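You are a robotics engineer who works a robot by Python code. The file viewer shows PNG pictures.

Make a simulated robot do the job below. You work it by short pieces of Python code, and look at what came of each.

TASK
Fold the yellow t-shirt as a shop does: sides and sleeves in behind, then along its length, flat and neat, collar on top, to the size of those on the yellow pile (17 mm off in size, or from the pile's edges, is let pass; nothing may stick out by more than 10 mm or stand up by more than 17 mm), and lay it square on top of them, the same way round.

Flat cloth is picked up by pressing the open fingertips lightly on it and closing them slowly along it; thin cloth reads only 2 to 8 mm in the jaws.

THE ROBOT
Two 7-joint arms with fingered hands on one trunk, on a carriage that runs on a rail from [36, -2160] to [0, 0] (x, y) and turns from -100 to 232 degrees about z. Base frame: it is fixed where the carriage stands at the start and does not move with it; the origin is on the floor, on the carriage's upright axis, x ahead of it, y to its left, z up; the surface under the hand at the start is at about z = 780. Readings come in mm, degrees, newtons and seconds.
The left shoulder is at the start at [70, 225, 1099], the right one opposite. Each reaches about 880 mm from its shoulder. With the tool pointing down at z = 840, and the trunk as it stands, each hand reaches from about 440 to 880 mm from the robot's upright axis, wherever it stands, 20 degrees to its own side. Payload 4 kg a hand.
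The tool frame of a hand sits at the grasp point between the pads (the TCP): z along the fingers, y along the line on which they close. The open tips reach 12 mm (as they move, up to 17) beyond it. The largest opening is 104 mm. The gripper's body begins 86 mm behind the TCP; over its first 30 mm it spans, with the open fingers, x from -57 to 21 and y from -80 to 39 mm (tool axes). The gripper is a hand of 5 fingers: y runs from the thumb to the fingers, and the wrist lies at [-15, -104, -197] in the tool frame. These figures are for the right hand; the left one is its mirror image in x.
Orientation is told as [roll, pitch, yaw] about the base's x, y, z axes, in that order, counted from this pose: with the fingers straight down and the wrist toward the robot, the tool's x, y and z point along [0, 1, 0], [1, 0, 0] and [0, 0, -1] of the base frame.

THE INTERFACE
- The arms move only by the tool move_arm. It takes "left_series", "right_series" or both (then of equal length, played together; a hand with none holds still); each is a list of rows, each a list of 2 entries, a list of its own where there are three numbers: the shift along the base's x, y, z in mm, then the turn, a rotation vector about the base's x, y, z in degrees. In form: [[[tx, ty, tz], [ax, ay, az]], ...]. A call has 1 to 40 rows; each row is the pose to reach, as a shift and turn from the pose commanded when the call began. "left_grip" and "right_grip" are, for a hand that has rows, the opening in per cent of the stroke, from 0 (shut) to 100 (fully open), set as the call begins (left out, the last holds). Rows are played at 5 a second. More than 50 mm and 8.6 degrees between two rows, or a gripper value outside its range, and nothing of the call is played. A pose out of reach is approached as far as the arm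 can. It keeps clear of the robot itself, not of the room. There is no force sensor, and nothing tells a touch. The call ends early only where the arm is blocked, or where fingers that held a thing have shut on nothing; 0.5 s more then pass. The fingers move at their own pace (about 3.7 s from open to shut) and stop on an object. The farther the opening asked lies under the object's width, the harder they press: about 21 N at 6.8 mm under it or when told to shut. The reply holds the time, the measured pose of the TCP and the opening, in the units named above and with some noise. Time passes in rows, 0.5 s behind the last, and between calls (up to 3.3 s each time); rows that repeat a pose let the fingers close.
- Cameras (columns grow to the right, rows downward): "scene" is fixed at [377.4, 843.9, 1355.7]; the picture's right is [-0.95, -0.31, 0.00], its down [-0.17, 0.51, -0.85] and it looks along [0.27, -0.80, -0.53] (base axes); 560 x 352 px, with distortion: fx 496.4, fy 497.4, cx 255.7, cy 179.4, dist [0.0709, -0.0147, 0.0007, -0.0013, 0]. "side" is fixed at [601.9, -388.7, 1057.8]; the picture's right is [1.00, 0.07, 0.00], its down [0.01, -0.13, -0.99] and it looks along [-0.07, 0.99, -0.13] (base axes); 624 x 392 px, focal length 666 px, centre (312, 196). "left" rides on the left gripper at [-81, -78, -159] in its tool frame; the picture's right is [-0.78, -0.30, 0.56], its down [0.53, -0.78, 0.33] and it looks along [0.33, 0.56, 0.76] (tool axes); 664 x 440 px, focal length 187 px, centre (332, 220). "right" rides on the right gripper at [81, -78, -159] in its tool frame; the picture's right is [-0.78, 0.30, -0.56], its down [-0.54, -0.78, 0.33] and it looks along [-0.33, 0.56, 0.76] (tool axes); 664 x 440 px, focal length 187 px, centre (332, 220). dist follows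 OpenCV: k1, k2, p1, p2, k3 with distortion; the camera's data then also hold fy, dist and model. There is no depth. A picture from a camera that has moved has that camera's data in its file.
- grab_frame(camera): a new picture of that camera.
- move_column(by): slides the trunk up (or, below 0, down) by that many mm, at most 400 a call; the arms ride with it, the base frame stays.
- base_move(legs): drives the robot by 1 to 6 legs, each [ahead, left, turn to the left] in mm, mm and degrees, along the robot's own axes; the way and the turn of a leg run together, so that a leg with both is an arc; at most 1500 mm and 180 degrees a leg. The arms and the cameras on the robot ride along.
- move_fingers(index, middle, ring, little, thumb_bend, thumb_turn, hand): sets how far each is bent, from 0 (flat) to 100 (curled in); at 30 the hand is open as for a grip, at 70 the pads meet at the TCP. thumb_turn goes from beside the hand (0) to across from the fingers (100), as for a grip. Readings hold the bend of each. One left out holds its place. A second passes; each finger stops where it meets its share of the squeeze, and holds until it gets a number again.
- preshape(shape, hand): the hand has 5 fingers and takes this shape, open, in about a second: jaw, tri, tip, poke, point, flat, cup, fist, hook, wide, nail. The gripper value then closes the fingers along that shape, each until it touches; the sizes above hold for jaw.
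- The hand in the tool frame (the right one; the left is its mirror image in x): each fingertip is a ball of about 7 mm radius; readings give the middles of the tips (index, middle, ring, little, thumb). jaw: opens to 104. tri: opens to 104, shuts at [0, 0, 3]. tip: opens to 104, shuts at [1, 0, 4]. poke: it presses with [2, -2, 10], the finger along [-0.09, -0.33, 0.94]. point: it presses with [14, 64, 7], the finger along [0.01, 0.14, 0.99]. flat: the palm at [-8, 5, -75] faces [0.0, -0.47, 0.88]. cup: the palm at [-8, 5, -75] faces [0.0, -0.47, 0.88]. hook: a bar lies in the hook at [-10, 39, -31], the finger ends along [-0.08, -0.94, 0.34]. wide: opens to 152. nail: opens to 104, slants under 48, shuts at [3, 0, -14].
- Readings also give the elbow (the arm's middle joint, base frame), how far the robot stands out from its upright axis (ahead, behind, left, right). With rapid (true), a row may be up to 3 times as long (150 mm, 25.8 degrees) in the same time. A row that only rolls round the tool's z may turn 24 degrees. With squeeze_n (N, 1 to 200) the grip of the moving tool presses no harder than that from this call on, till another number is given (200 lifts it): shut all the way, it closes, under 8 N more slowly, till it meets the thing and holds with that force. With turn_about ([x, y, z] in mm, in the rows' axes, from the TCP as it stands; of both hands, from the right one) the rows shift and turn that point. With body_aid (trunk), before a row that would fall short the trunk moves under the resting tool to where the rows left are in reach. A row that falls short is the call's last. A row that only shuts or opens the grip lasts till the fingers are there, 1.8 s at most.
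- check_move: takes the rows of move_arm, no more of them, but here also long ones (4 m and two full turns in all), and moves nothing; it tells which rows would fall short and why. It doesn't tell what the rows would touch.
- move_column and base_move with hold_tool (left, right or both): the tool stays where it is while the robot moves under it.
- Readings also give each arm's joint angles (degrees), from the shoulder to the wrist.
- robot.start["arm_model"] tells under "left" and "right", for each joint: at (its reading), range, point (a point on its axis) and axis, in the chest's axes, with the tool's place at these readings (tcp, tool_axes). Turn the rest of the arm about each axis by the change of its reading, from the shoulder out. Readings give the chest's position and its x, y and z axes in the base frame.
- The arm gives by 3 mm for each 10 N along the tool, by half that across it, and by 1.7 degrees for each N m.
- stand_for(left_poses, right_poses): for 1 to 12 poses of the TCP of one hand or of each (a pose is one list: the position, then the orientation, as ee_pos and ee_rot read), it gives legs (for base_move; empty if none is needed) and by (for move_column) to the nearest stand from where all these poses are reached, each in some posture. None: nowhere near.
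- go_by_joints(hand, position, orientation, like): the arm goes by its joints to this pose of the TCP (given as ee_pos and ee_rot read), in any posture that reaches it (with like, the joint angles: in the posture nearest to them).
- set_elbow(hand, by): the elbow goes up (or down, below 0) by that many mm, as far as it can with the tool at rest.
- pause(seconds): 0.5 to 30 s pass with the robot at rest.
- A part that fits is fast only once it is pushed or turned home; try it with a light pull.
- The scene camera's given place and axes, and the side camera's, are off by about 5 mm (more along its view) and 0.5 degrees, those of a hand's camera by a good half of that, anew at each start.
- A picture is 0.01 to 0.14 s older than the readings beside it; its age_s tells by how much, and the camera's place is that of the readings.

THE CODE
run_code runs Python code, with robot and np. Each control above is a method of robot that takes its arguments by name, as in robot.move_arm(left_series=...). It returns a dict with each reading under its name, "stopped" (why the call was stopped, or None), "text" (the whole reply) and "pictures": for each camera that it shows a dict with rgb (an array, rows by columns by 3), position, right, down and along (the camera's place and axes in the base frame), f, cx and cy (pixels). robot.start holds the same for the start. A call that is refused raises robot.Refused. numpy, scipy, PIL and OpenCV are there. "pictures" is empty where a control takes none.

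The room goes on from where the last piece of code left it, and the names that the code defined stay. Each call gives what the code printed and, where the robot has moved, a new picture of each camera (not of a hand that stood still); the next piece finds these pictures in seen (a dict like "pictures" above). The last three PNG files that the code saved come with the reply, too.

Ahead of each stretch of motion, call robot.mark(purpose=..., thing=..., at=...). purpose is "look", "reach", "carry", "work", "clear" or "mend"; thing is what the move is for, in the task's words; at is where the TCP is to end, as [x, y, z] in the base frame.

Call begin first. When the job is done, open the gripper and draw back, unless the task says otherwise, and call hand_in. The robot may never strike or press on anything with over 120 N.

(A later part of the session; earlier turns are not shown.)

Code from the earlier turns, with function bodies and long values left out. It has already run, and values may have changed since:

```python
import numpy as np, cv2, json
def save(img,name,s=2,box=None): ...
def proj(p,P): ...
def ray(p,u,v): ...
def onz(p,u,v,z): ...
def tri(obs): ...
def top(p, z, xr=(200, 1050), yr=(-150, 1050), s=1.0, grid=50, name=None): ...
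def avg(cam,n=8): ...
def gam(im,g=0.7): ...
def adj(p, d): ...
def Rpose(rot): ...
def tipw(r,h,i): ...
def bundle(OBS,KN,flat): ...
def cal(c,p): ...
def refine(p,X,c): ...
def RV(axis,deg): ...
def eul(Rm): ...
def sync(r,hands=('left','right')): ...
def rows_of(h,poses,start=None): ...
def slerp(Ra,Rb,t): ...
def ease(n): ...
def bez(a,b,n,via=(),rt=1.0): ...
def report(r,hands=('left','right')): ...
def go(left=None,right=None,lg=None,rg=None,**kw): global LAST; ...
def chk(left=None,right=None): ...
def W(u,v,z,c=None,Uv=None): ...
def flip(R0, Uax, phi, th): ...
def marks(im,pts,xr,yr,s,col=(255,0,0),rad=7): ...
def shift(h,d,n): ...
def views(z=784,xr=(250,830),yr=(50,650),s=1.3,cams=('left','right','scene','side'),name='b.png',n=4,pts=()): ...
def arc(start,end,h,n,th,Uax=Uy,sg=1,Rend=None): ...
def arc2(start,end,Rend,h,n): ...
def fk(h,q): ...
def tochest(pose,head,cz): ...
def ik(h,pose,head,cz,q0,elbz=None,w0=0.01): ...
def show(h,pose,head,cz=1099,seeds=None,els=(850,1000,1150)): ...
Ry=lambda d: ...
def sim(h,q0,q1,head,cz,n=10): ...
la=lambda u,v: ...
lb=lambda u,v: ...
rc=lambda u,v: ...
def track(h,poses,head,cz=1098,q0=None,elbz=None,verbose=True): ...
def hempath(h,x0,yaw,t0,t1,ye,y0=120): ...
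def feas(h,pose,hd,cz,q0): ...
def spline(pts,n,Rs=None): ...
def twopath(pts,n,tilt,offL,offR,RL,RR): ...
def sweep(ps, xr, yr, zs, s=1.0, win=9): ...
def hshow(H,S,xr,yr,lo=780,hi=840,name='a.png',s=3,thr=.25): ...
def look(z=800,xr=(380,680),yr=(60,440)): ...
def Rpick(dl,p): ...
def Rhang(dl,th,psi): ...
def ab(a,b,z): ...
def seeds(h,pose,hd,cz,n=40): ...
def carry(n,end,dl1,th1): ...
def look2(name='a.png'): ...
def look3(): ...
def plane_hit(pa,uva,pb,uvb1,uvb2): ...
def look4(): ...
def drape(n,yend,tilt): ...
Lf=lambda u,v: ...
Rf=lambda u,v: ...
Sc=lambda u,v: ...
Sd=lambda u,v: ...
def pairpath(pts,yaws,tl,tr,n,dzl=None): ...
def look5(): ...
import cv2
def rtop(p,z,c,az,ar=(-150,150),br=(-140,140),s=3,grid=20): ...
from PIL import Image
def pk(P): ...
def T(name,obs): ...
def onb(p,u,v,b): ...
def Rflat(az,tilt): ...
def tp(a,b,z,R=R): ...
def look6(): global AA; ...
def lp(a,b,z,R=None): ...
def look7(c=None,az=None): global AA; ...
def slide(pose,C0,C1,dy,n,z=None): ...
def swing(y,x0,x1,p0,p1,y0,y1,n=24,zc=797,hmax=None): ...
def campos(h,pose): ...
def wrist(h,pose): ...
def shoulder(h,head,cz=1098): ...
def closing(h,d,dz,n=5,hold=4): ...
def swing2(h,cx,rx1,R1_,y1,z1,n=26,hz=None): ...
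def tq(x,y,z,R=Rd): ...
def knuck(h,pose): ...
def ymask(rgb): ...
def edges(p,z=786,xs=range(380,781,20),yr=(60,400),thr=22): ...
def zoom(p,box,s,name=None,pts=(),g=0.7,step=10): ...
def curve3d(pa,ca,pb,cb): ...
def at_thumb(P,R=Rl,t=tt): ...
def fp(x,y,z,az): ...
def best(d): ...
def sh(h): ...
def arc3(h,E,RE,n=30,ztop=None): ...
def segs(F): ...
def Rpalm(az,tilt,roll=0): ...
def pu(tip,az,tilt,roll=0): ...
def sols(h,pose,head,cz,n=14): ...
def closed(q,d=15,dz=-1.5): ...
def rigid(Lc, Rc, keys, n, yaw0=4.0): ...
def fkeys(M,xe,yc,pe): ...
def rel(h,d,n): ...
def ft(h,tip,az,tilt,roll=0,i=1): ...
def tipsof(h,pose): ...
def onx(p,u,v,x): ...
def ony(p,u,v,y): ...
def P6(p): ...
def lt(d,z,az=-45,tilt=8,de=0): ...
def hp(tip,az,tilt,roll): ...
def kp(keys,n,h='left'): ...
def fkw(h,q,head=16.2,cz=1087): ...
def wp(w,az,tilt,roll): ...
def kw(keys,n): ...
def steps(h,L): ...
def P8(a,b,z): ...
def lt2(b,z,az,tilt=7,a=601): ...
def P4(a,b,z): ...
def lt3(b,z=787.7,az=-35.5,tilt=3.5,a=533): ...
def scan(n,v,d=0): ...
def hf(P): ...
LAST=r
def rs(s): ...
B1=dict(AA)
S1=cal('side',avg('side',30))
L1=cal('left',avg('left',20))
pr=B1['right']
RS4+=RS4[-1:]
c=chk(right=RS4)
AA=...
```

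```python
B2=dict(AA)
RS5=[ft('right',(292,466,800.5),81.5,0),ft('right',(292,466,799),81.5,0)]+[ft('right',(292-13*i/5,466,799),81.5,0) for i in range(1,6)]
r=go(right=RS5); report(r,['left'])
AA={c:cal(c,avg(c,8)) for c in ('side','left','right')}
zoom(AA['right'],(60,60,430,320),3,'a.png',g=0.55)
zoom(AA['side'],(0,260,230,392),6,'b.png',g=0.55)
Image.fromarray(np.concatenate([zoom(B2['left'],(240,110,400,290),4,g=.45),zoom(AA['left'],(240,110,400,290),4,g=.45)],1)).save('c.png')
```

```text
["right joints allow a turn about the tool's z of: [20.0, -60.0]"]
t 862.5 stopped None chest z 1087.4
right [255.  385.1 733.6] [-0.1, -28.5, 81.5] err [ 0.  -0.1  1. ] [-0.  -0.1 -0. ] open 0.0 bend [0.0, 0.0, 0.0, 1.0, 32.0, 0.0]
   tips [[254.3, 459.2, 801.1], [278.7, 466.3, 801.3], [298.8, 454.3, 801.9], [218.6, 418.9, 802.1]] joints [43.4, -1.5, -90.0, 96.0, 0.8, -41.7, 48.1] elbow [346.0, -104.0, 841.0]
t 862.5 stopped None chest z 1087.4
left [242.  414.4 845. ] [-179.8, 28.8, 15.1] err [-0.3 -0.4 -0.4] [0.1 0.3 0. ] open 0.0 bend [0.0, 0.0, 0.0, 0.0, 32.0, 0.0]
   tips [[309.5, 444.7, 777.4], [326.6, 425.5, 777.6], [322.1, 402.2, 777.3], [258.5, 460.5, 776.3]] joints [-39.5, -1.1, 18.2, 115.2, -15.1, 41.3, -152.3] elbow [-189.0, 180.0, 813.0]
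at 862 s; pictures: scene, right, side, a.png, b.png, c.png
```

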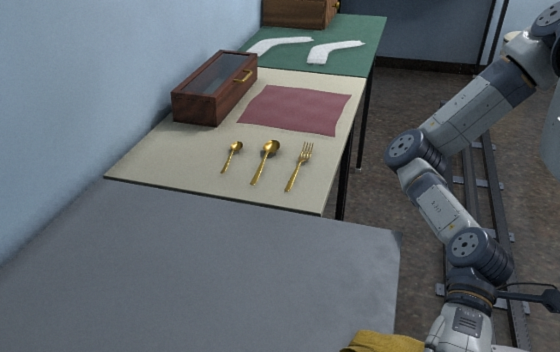

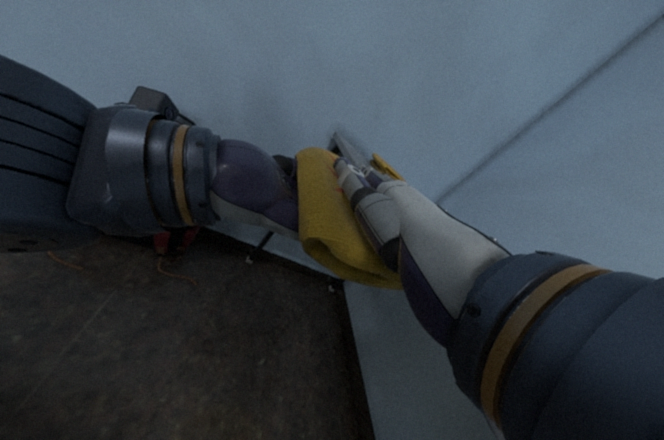

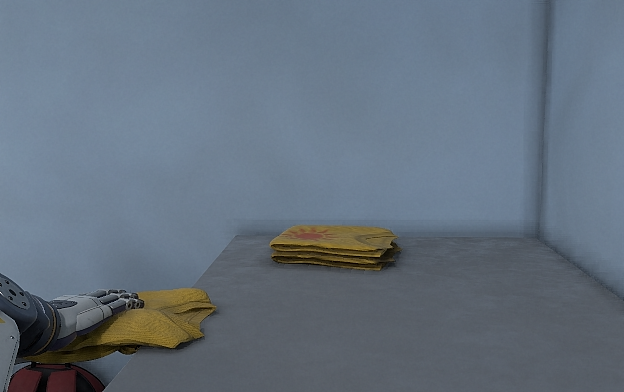

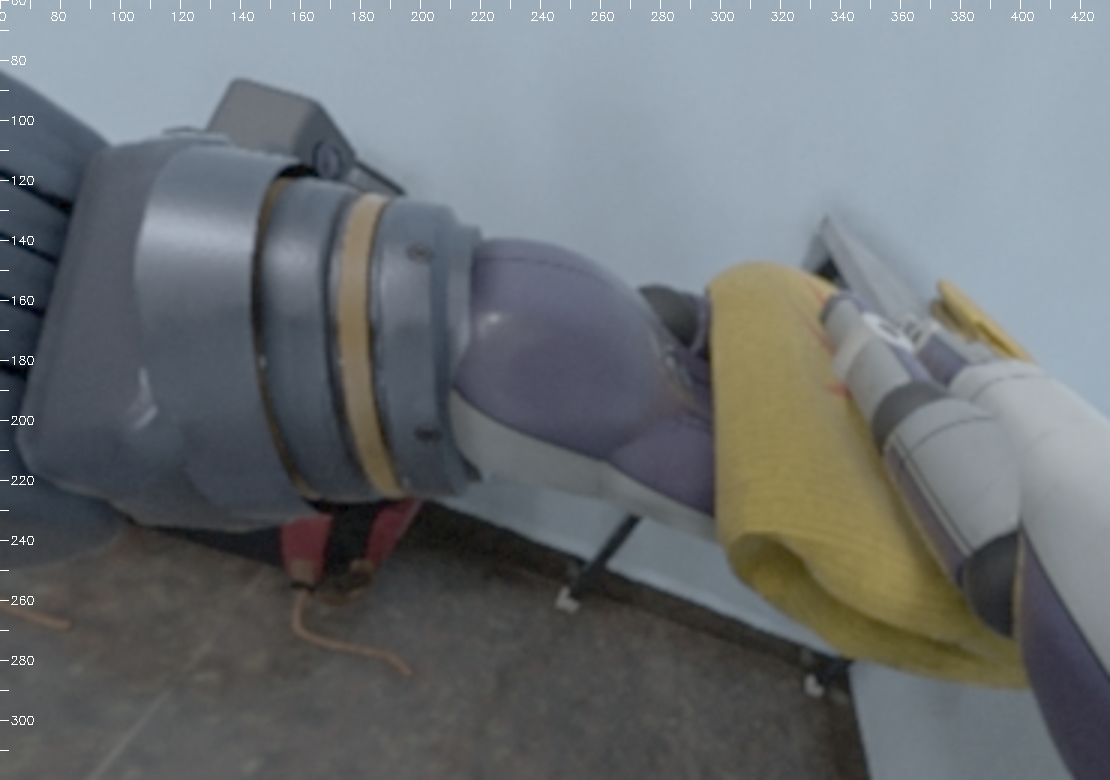

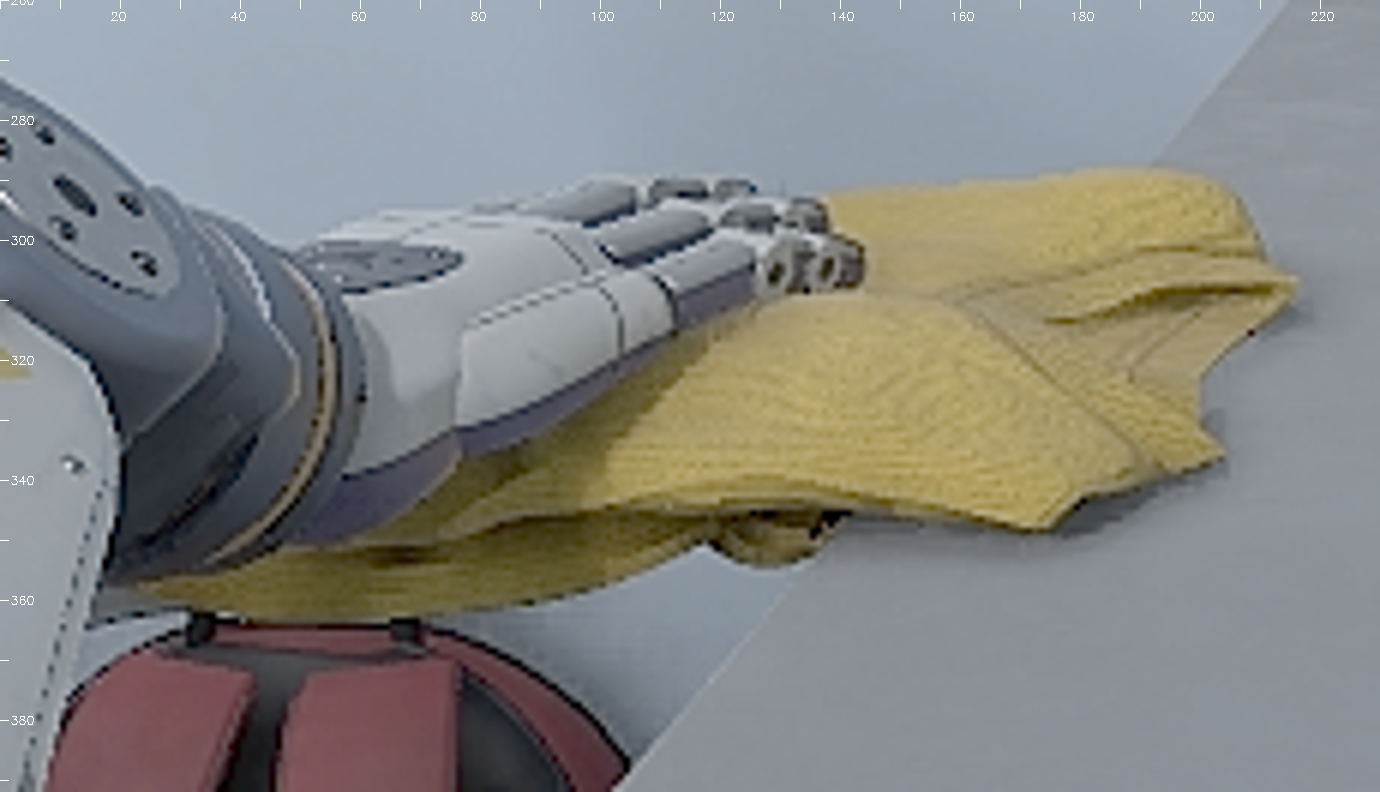

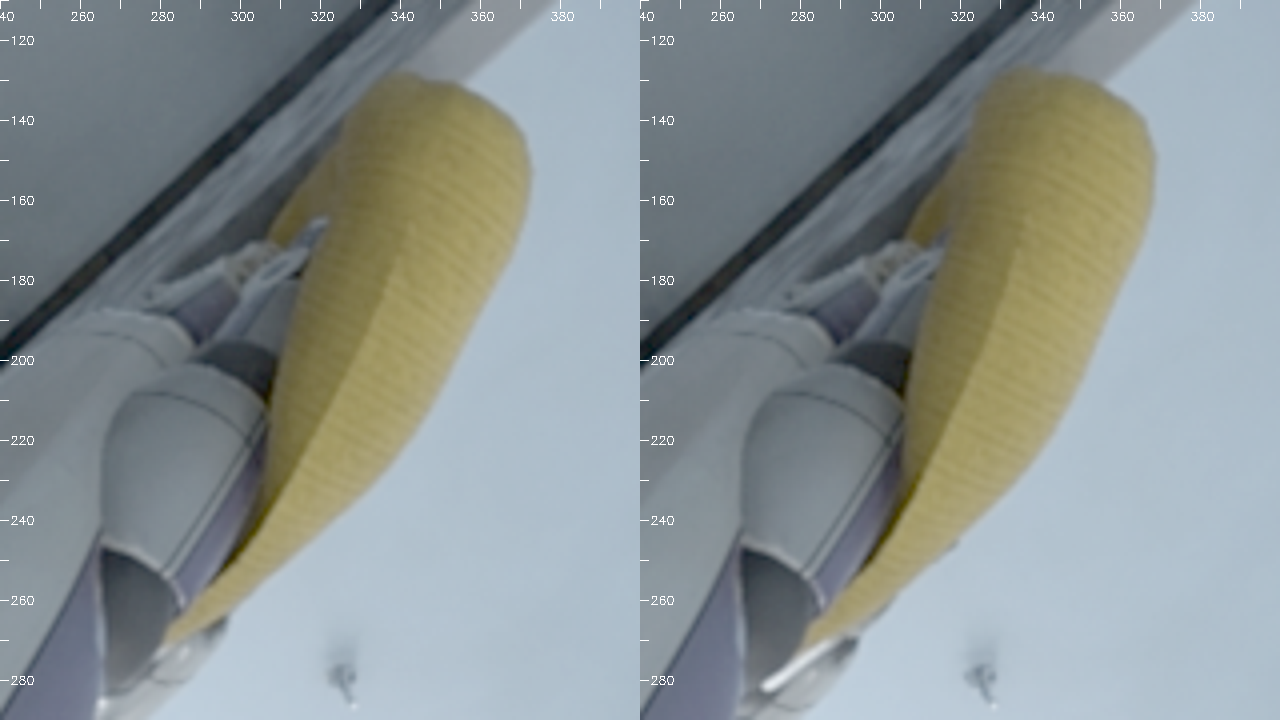

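```python
RS6=[ft('right',(279,466,z),81.5,0) for z in (797,795,795)]
r=go(right=RS6); report(r,['left'])
```

```text
["right joints allow a turn about the tool's z of: [20.0, -60.0]"]
t 863.4 stopped None chest z 1087.4
right [255.1 385.3 730.3] [-0.1, -28.6, 81.5] err [0.1 0.1 1.7] [ 0.1 -0.1 -0. ] open 96.0 bend [0.0, 0.0, 0.0, 0.0, 32.0, 0.0]
   tips [[254.7, 458.4, 799.0], [278.8, 466.4, 798.2], [298.8, 454.4, 798.7], [218.7, 418.9, 798.8]] joints [43.0, -1.5, -90.0, 95.6, 0.3, -41.2, 48.1] elbow [344.0, -105.0, 839.0]
t 863.4 stopped None chest z 1087.4
left [242.  414.5 844.8] [-179.8, 28.8, 15.1] err [-0.3 -0.3 -0.6] [0.1 0.3 0. ] open 0.0 bend [0.0, 0.0, 0.0, 0.0, 70.0, 0.0]
   tips [[309.5, 444.8, 777.2], [326.6, 425.6, 777.4], [322.1, 402.3, 777.1], [258.5, 460.6, 776.1]] joints [-39.5, -1.1, 18.2, 115.1, -15.1, 41.3, -152.3] elbow [-189.0, 180.0, 813.0]
at 864 s; pictures: scene, right, side
```

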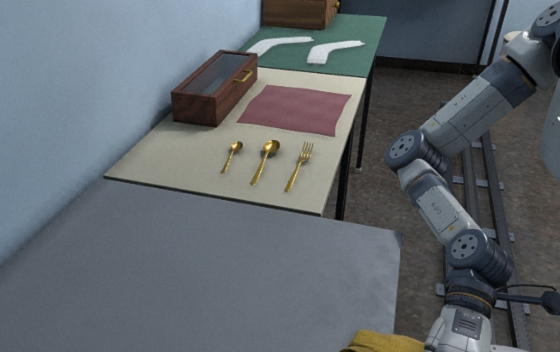

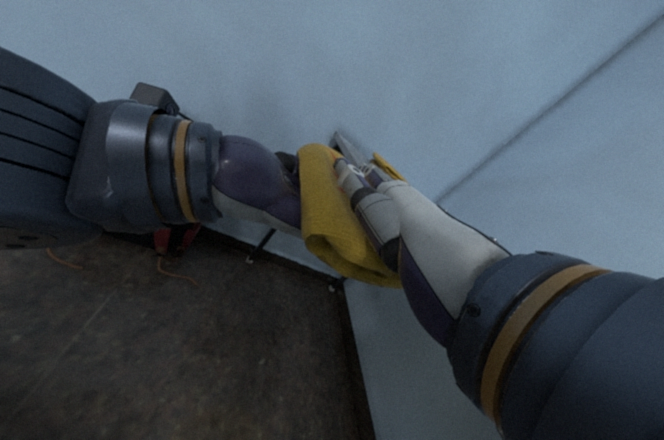

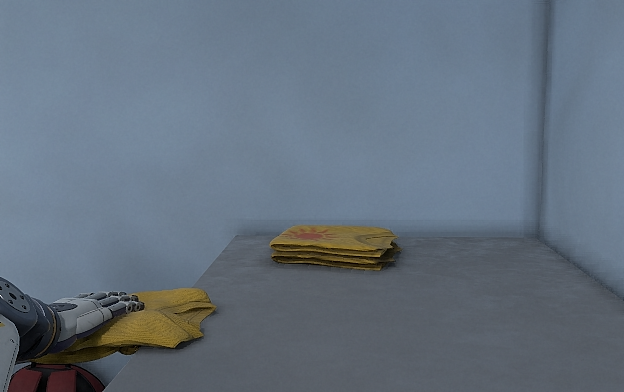

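```python
RS7=[ft('right',(279,466,793.5),81.5,0)]+[ft('right',(279-14*i/6,466,793.5),81.5,0) for i in range(1,7)]
r=go(right=RS7); report(r,['left'])
AA={c:cal(c,avg(c,8)) for c in ('side','left','right')}
zoom(AA['right'],(60,60,430,320),3,'a.png',g=0.55)
zoom(AA['side'],(0,260,230,392),6,'b.png',g=0.55)
Image.fromarray(np.concatenate([zoom(B2['left'],(240,110,400,290),4,g=.45),zoom(AA['left'],(240,110,400,290),4,g=.45)],1)).save('c.png')
```

```text
["right joints allow a turn about the tool's z of: [20.0, -60.0]"]
t 865.5 stopped None chest z 1087.4
right [240.  385.2 729. ] [0.0, -28.6, 81.5] err [-1.  -0.   1.9] [ 0.1 -0.  -0. ] open 0.0 bend [0.0, 0.0, 0.0, 1.0, 32.0, 0.0]
   tips [[239.3, 459.1, 796.3], [263.8, 466.3, 796.9], [283.8, 454.3, 797.4], [203.7, 418.8, 797.6]] joints [41.2, -2.3, -90.3, 96.3, -1.5, -42.7, 48.2] elbow [335.0, -102.0, 832.0]
t 865.5 stopped None chest z 1087.4
left [242.  414.4 844.8] [-179.8, 28.8, 15.1] err [-0.3 -0.4 -0.6] [0.1 0.3 0. ] open 0.0 bend [0.0, 0.0, 0.0, 0.0, 70.0, 0.0]
   tips [[309.5, 444.7, 777.2], [326.6, 425.5, 777.4], [322.1, 402.2, 777.1], [257.8, 458.6, 776.7]] joints [-39.6, -1.1, 18.1, 115.2, -15.1, 41.3, -152.3] elbow [-189.0, 180.0, 813.0]
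at 866 s; pictures: scene, right, side, a.png, b.png, c.png
```

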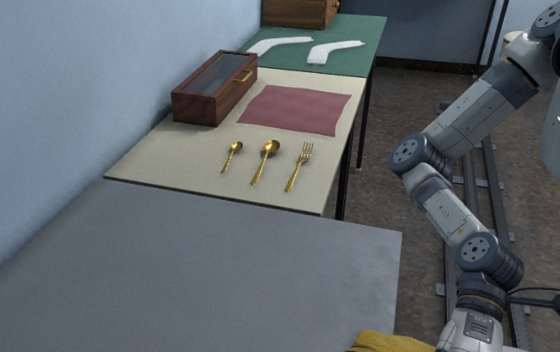

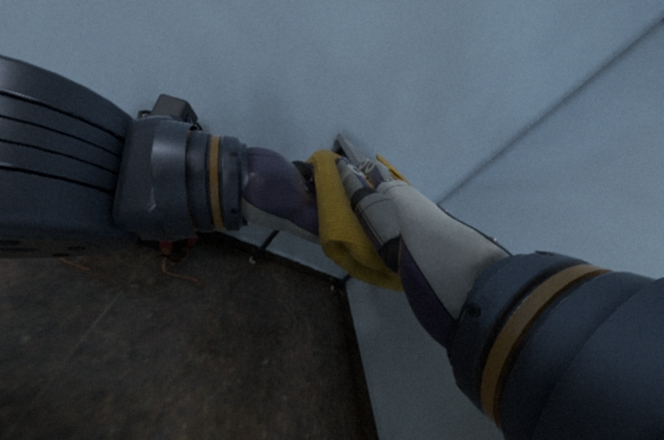

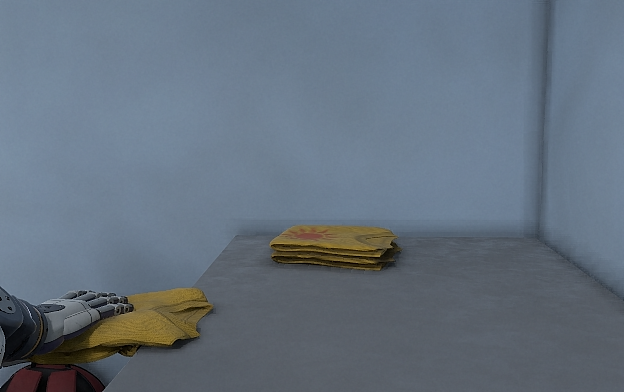

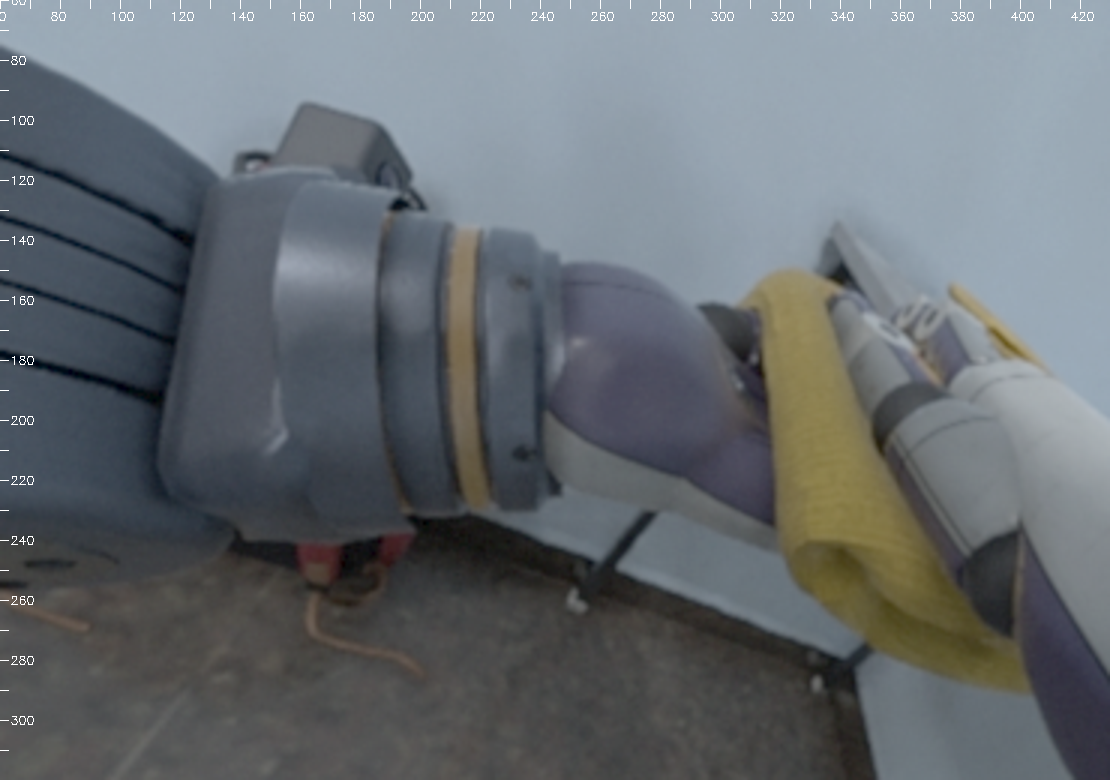

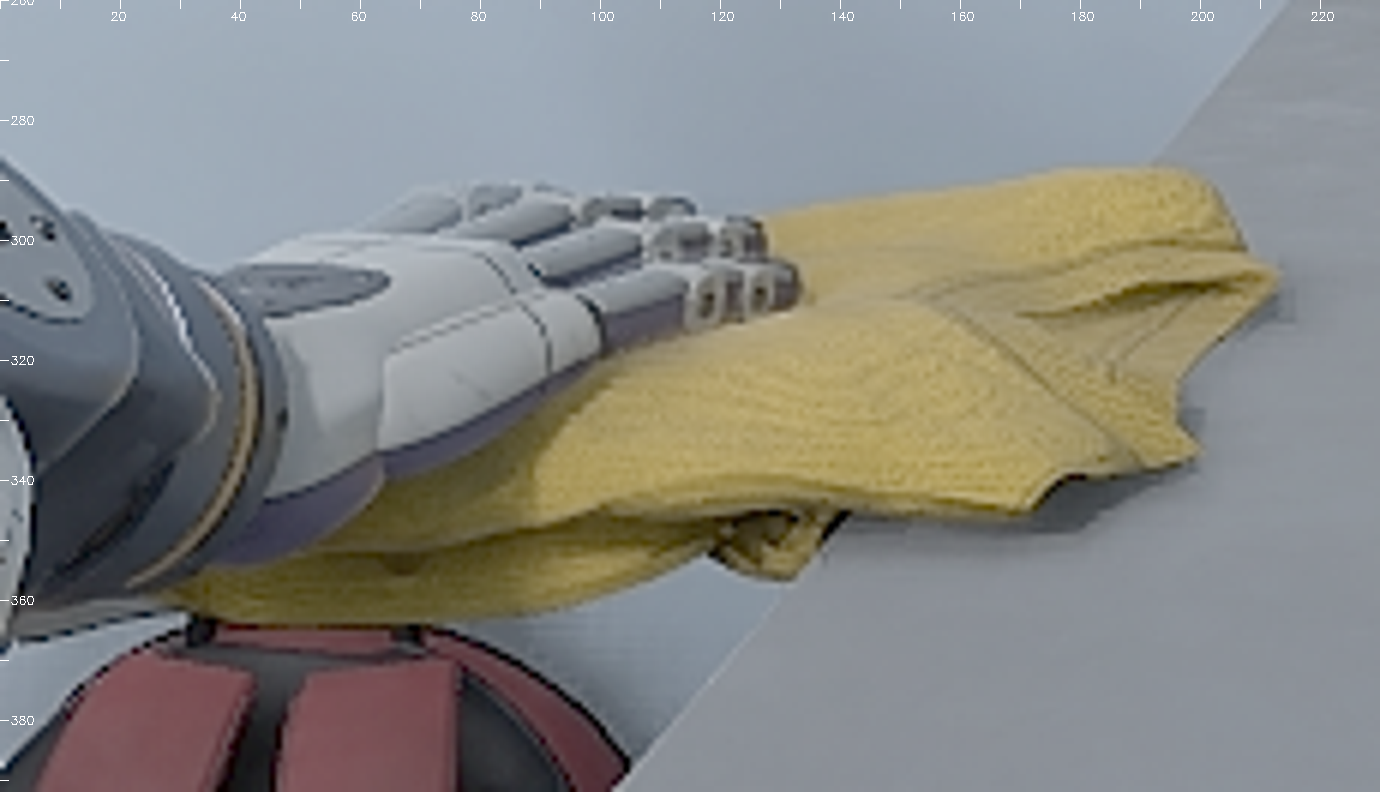

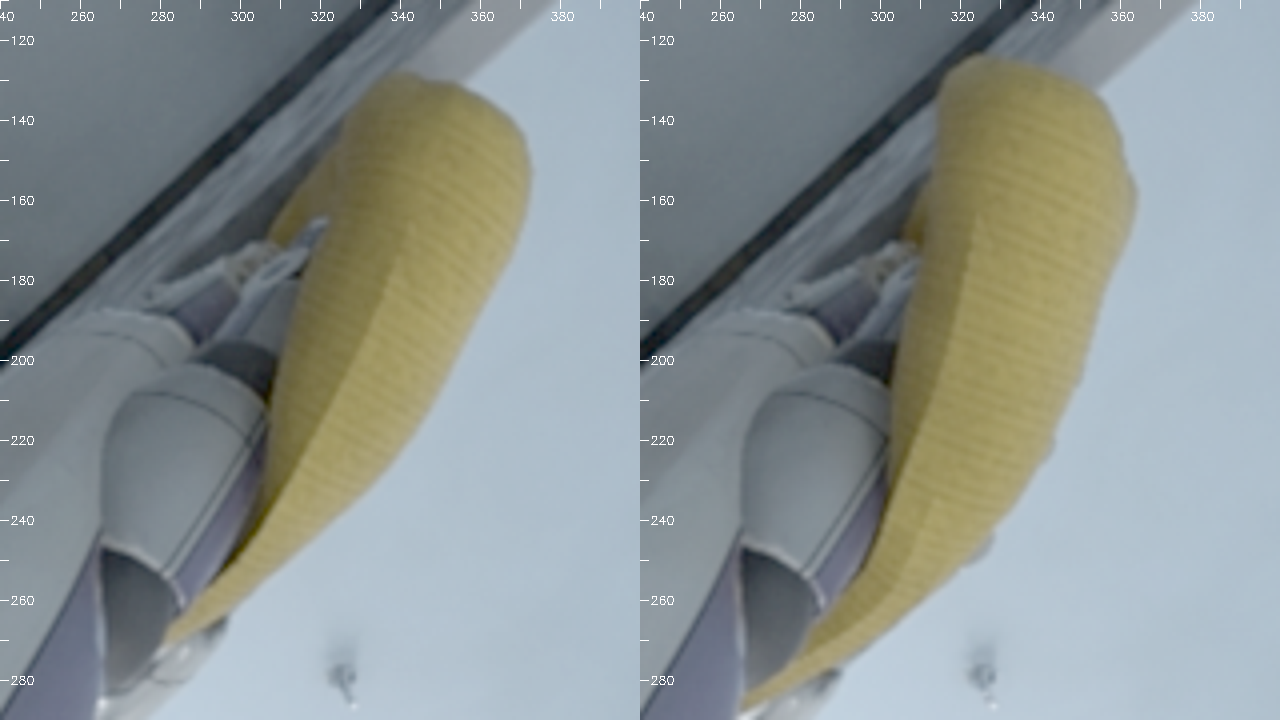

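```python
B3=dict(AA)
RS8=kp([[0,265,466,793.5,81.5,0,0],[3,267,466,822,81.5,1,0],[7,345,469,832,85,1,0],[11,380,470,808,87,0,0],[14,380,470,790.5,87,0,0]],14,'right'); RS8+=RS8[-1:]
LS8=kp([[0,326,425,779,15,0,180],[3,326,425,779,15,0,180],[11,326,425,770,15,1,180],[15,326,425,770,15,1,180]],15)
print(steps('right',RS8)); c=chk(LS8,RS8)
if 'every row is in reach' in c['text']:
    r=go(LS8,RS8)
    AA={c:cal(c,avg(c,8)) for c in ('side','left','right')}
    save(gam(AA['right']['rgb']),'a.png',2)
    zoom(AA['side'],(0,260,230,392),6,'b.png',g=0.55)
```

```text
(np.float64(27.4), np.float64(1.2))
every row is in reach
left fingertips at the last pose, as now bent (base frame): [[309.0, 445.0, 769.0], [326.0, 426.0, 769.0], [322.0, 402.0, 768.0], [303.0, 374.0, 768.0], [258.0, 460.0, 769.0]]
right fingertips at the last pose, as now bent (base frame): [[355.0, 460.0, 798.0], [379.0, 470.0, 793.0], [400.0, 460.0, 793.0], [421.0, 433.0, 792.0], [324.0, 417.0, 793.0]]
["left joints allow a turn about the tool's z of: [10.0, -130.0]", "right joints allow a turn about the tool's z of: [40.0, -60.0]"]
t 869.4 stopped None chest z 1087.2
left [242.9 414.9 837.7] [-179.8, 29.2, 15.1] err [-0.6 -0.2 -0.1] [ 0.2 -0.2  0. ] open 0.0 bend [0.0, 0.0, 0.0, 0.0, 32.0, 0.0]
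   tips [[309.9, 445.1, 769.6], [327.1, 425.9, 769.7], [322.5, 402.6, 769.5], [258.3, 462.3, 769.2]] joints [-39.2, -1.1, 18.1, 114.0, -15.3, 41.7, -152.4] elbow [-187.0, 180.0, 812.0]
right [363.3 387.4 727.9] [0.1, -28.7, 86.9] err [-0.5  0.1  3.8] [ 0.2  0.1 -0.1] open 96.0 bend [0.0, 0.0, 0.0, 0.0, 70.0, 0.0]
   tips [[355.5, 460.1, 796.5], [379.3, 470.3, 795.9], [400.4, 460.2, 796.3], [324.8, 416.8, 796.4]] joints [57.2, 2.8, -92.5, 83.1, 24.2, -20.7, 37.0] elbow [403.0, -114.0, 902.0]
at 870 s; pictures: scene, right, left, side, a.png, b.png
```

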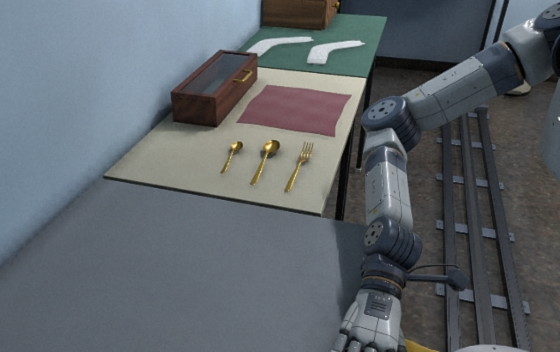

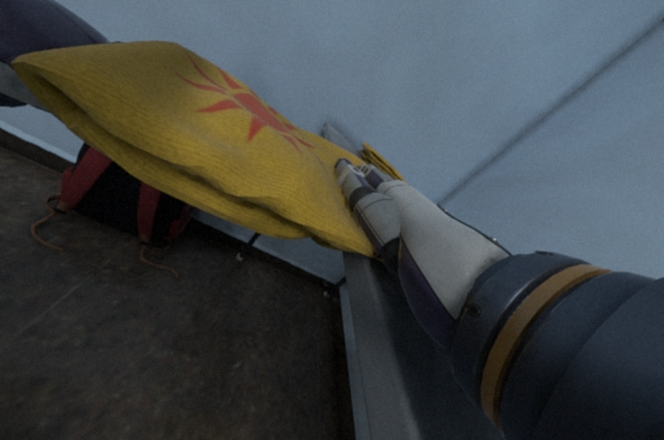

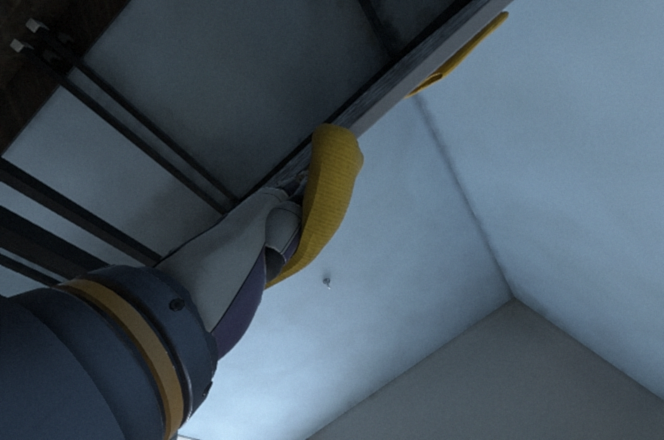

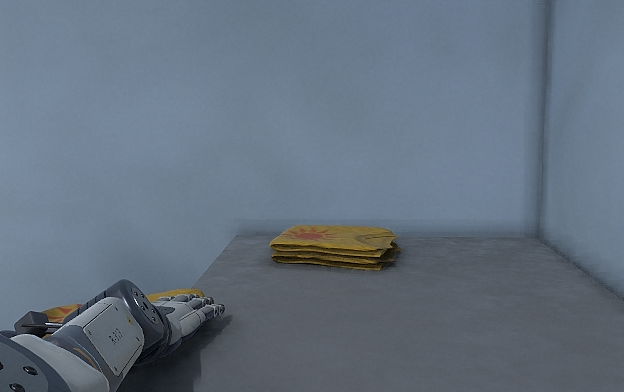

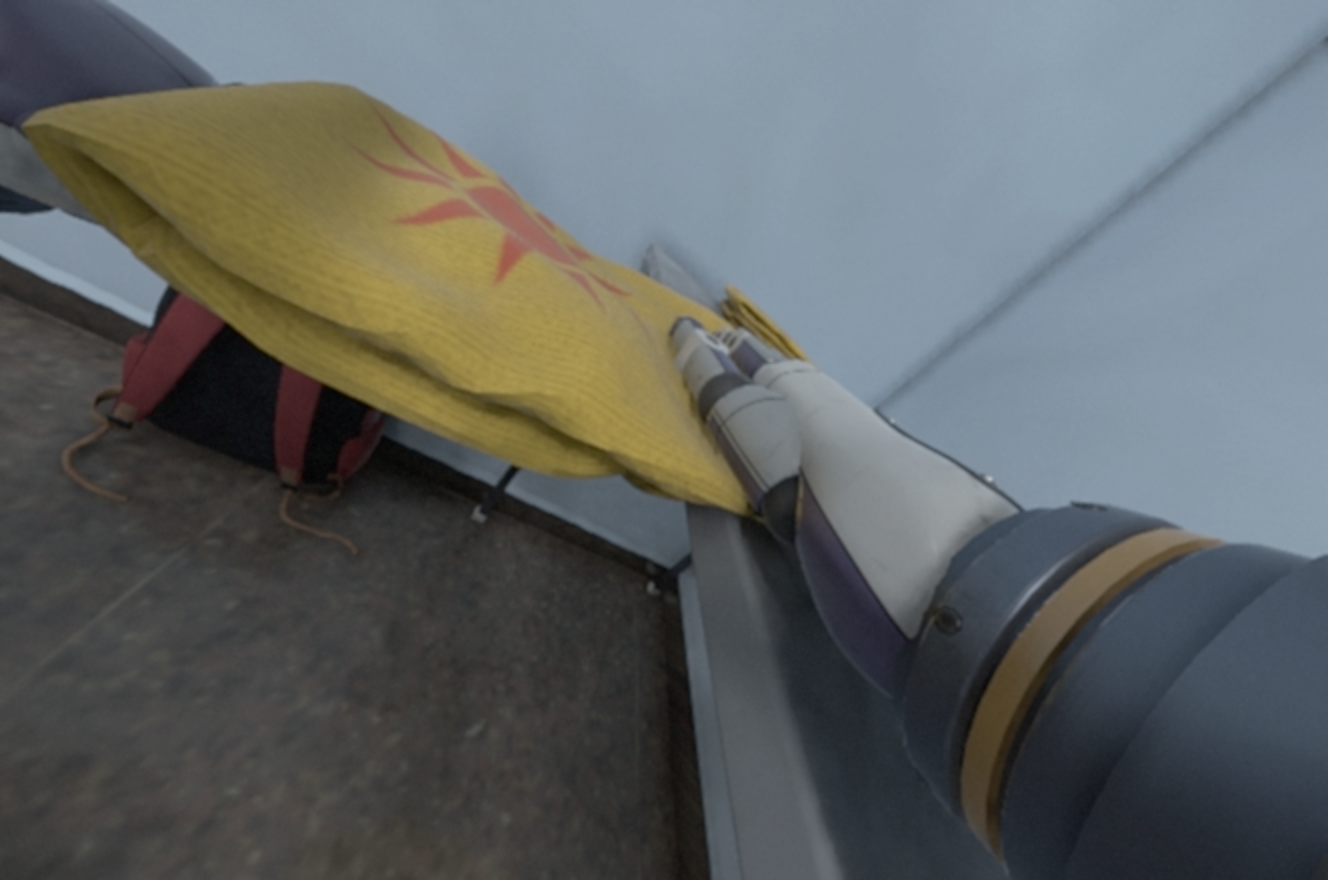

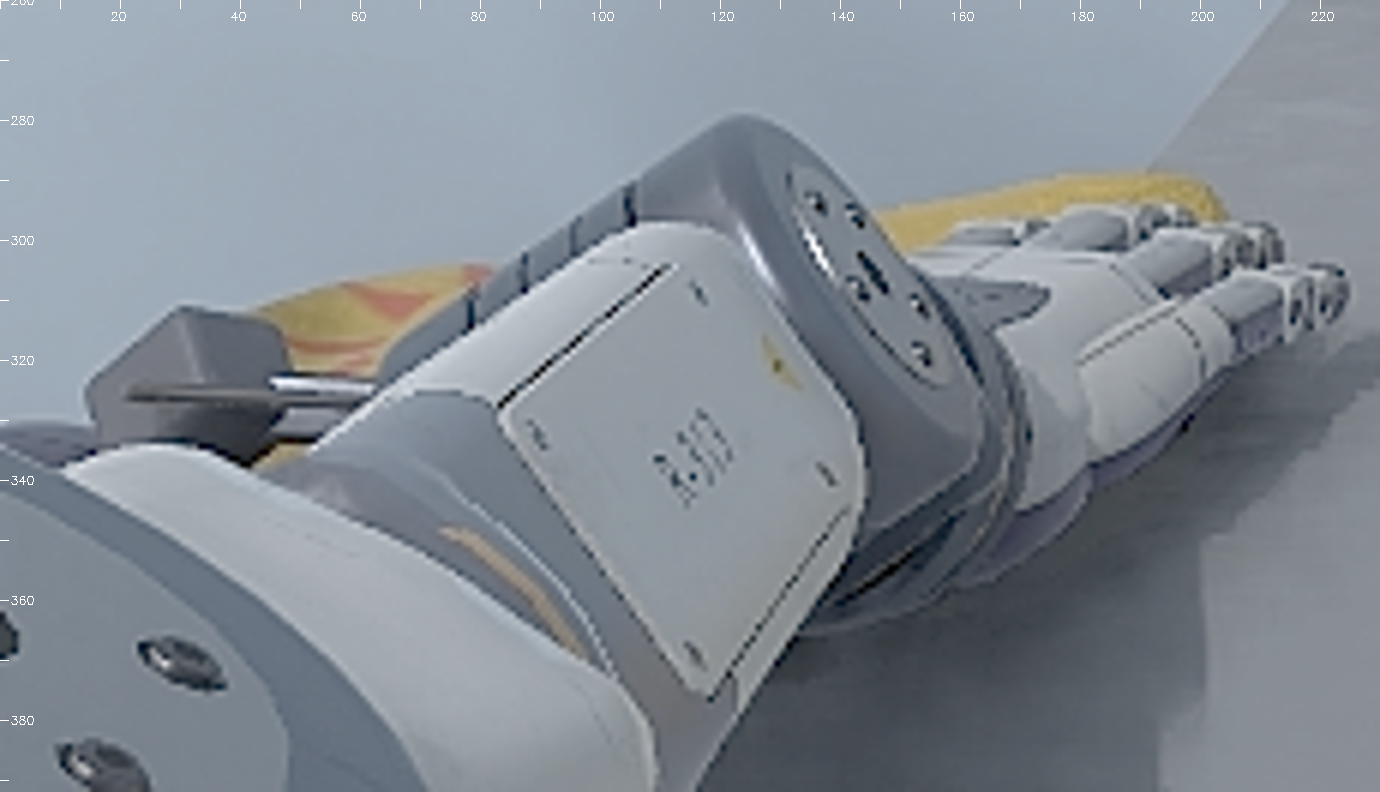

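```python
B4=dict(AA)
RS9=[ft('right',(380,470,790),87,1.2),ft('right',(380,470,789),87,2.4)]+[ft('right',(380-12*i/5,470,789),87,2.4) for i in range(1,6)]
r=go(right=RS9)
AA={c:cal(c,avg(c,8)) for c in ('side','left','right')}
def onyimg(p,y,xr,zr,s=4):
    Xg,Zg=np.meshgrid(xr[0]+(np.arange(int((xr[1]-xr[0])*s))+.5)/s, zr[1]-(np.arange(int((zr[1]-zr[0])*s))+.5)/s)
    uv=np.nan_to_num(proj(p,np.stack([Xg,np.full_like(Xg,y),Zg],-1))-.5,nan=-100).astype(np.float32)
    im=cv2.remap(np.ascontiguousarray(gam(p['rgb'],.55)).astype(np.uint8),uv[...,0],uv[...,1],cv2.INTER_CUBIC)
    for x in range(int(np.ceil(xr[0]/20)*20),xr[1],20):
        cv2.line(im,(int((x-xr[0])*s),0),(int((x-xr[0])*s),im.shape[0]),(255,255,255),1); cv2.putText(im,str(x),(int((x-xr[0])*s)+2,12),0,.4,(255,255,255),1)
    for z in range(int(np.ceil(zr[0]/20)*20),zr[1],20): cv2.putText(im,str(z),(2,int((zr[1]-z)*s)),0,.4,(255,255,255),1)
    return im
Image.fromarray(np.concatenate([onyimg(q['right'],326,(150,400),(735,830),5) for q in (B4,AA)],0)).save('a.png')
Image.fromarray(np.concatenate([zoom(B4['left'],(240,110,400,300),4,g=.45),zoom(AA['left'],(240,110,400,300),4,g=.45)],1)).save('c.png')
```

```text
["right joints allow a turn about the tool's z of: [50.0, -50.0]"]
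t 871.3 stopped None chest z 1087.1
right [352.2 384.4 727.5] [-0.1, -26.1, 87.0] err [ 0.5 -0.2  1.3] [-0.  -0.1 -0. ] open 96.0 bend [0.0, 0.0, 0.0, 0.0, 70.0, 0.0]
   tips [[344.3, 460.2, 792.7], [368.2, 470.3, 791.7], [389.3, 460.3, 792.6], [313.8, 416.1, 795.0]] joints [58.1, 2.2, -93.3, 85.0, 25.3, -24.8, 37.4] elbow [405.0, -110.0, 906.0]
at 872 s; pictures: scene, right, side, a.png, c.png
```

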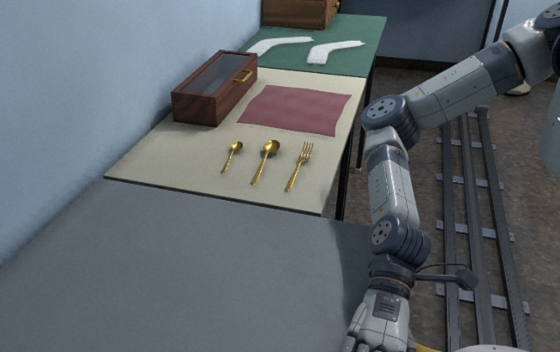

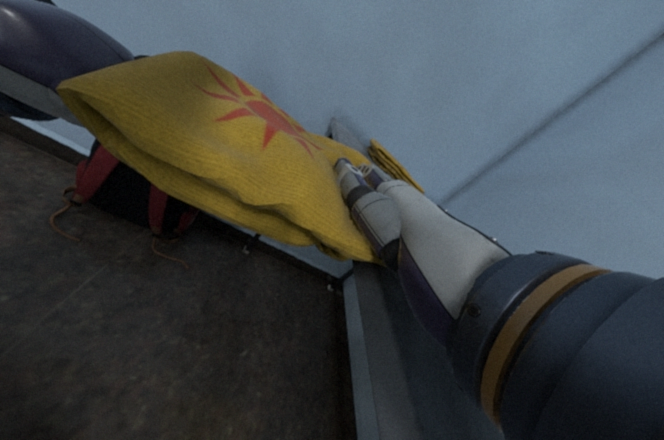

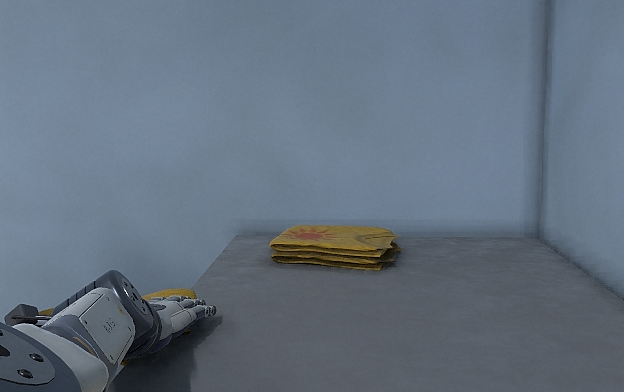

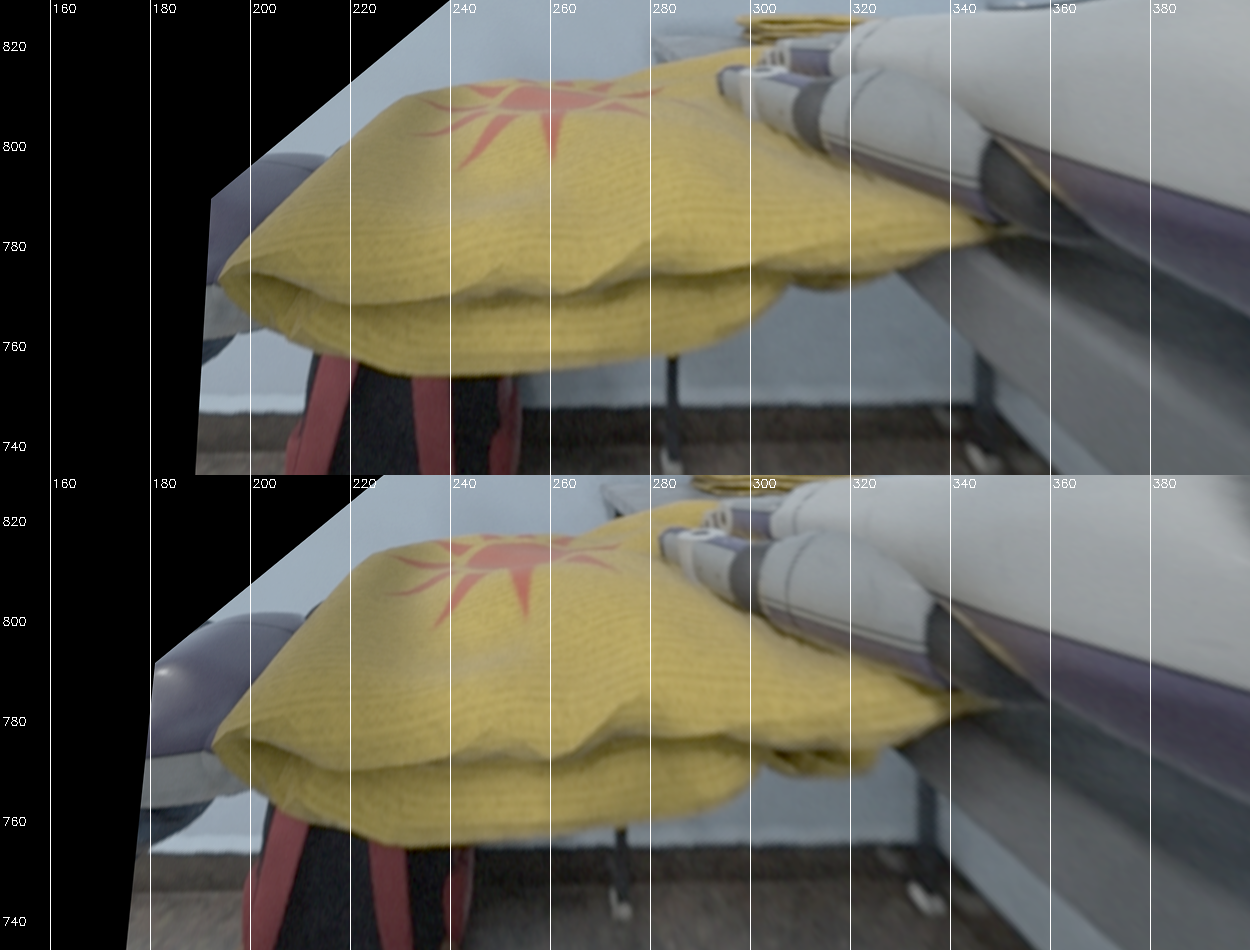

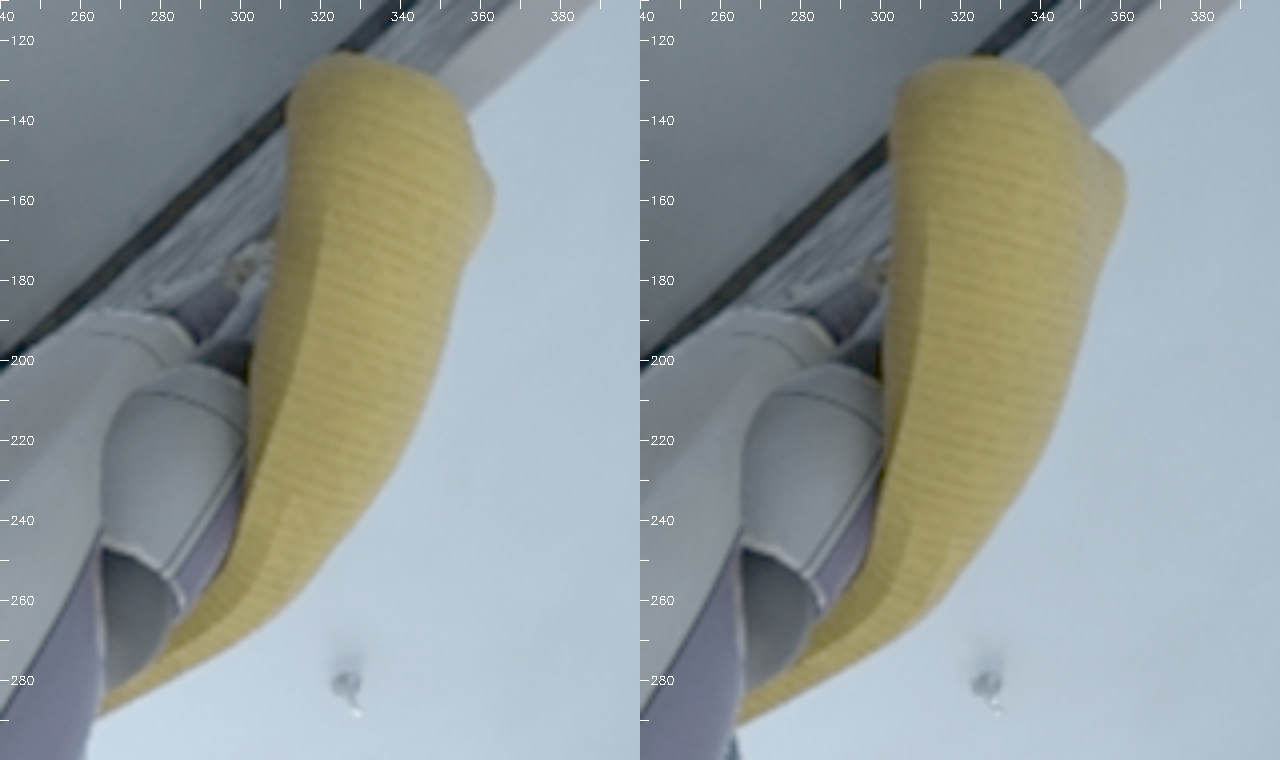

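```python
B5=dict(AA)
Image.fromarray(np.concatenate([onyimg(q['right'],411,(130,400),(760,830),5) for q in (B1,B4,B5)],0)).save('a.png')
print([q['right']['position'].round(1) for q in (B1,B4,B5)])
zoom(B5['side'],(0,260,230,392),6,'b.png',g=0.55)
```

```text
[array([172.5, 257.1, 932.5]), array([273.7, 245.2, 827.8]), array([262.5, 247. , 833.7])]
at 872 s; pictures: a.png, b.png
```

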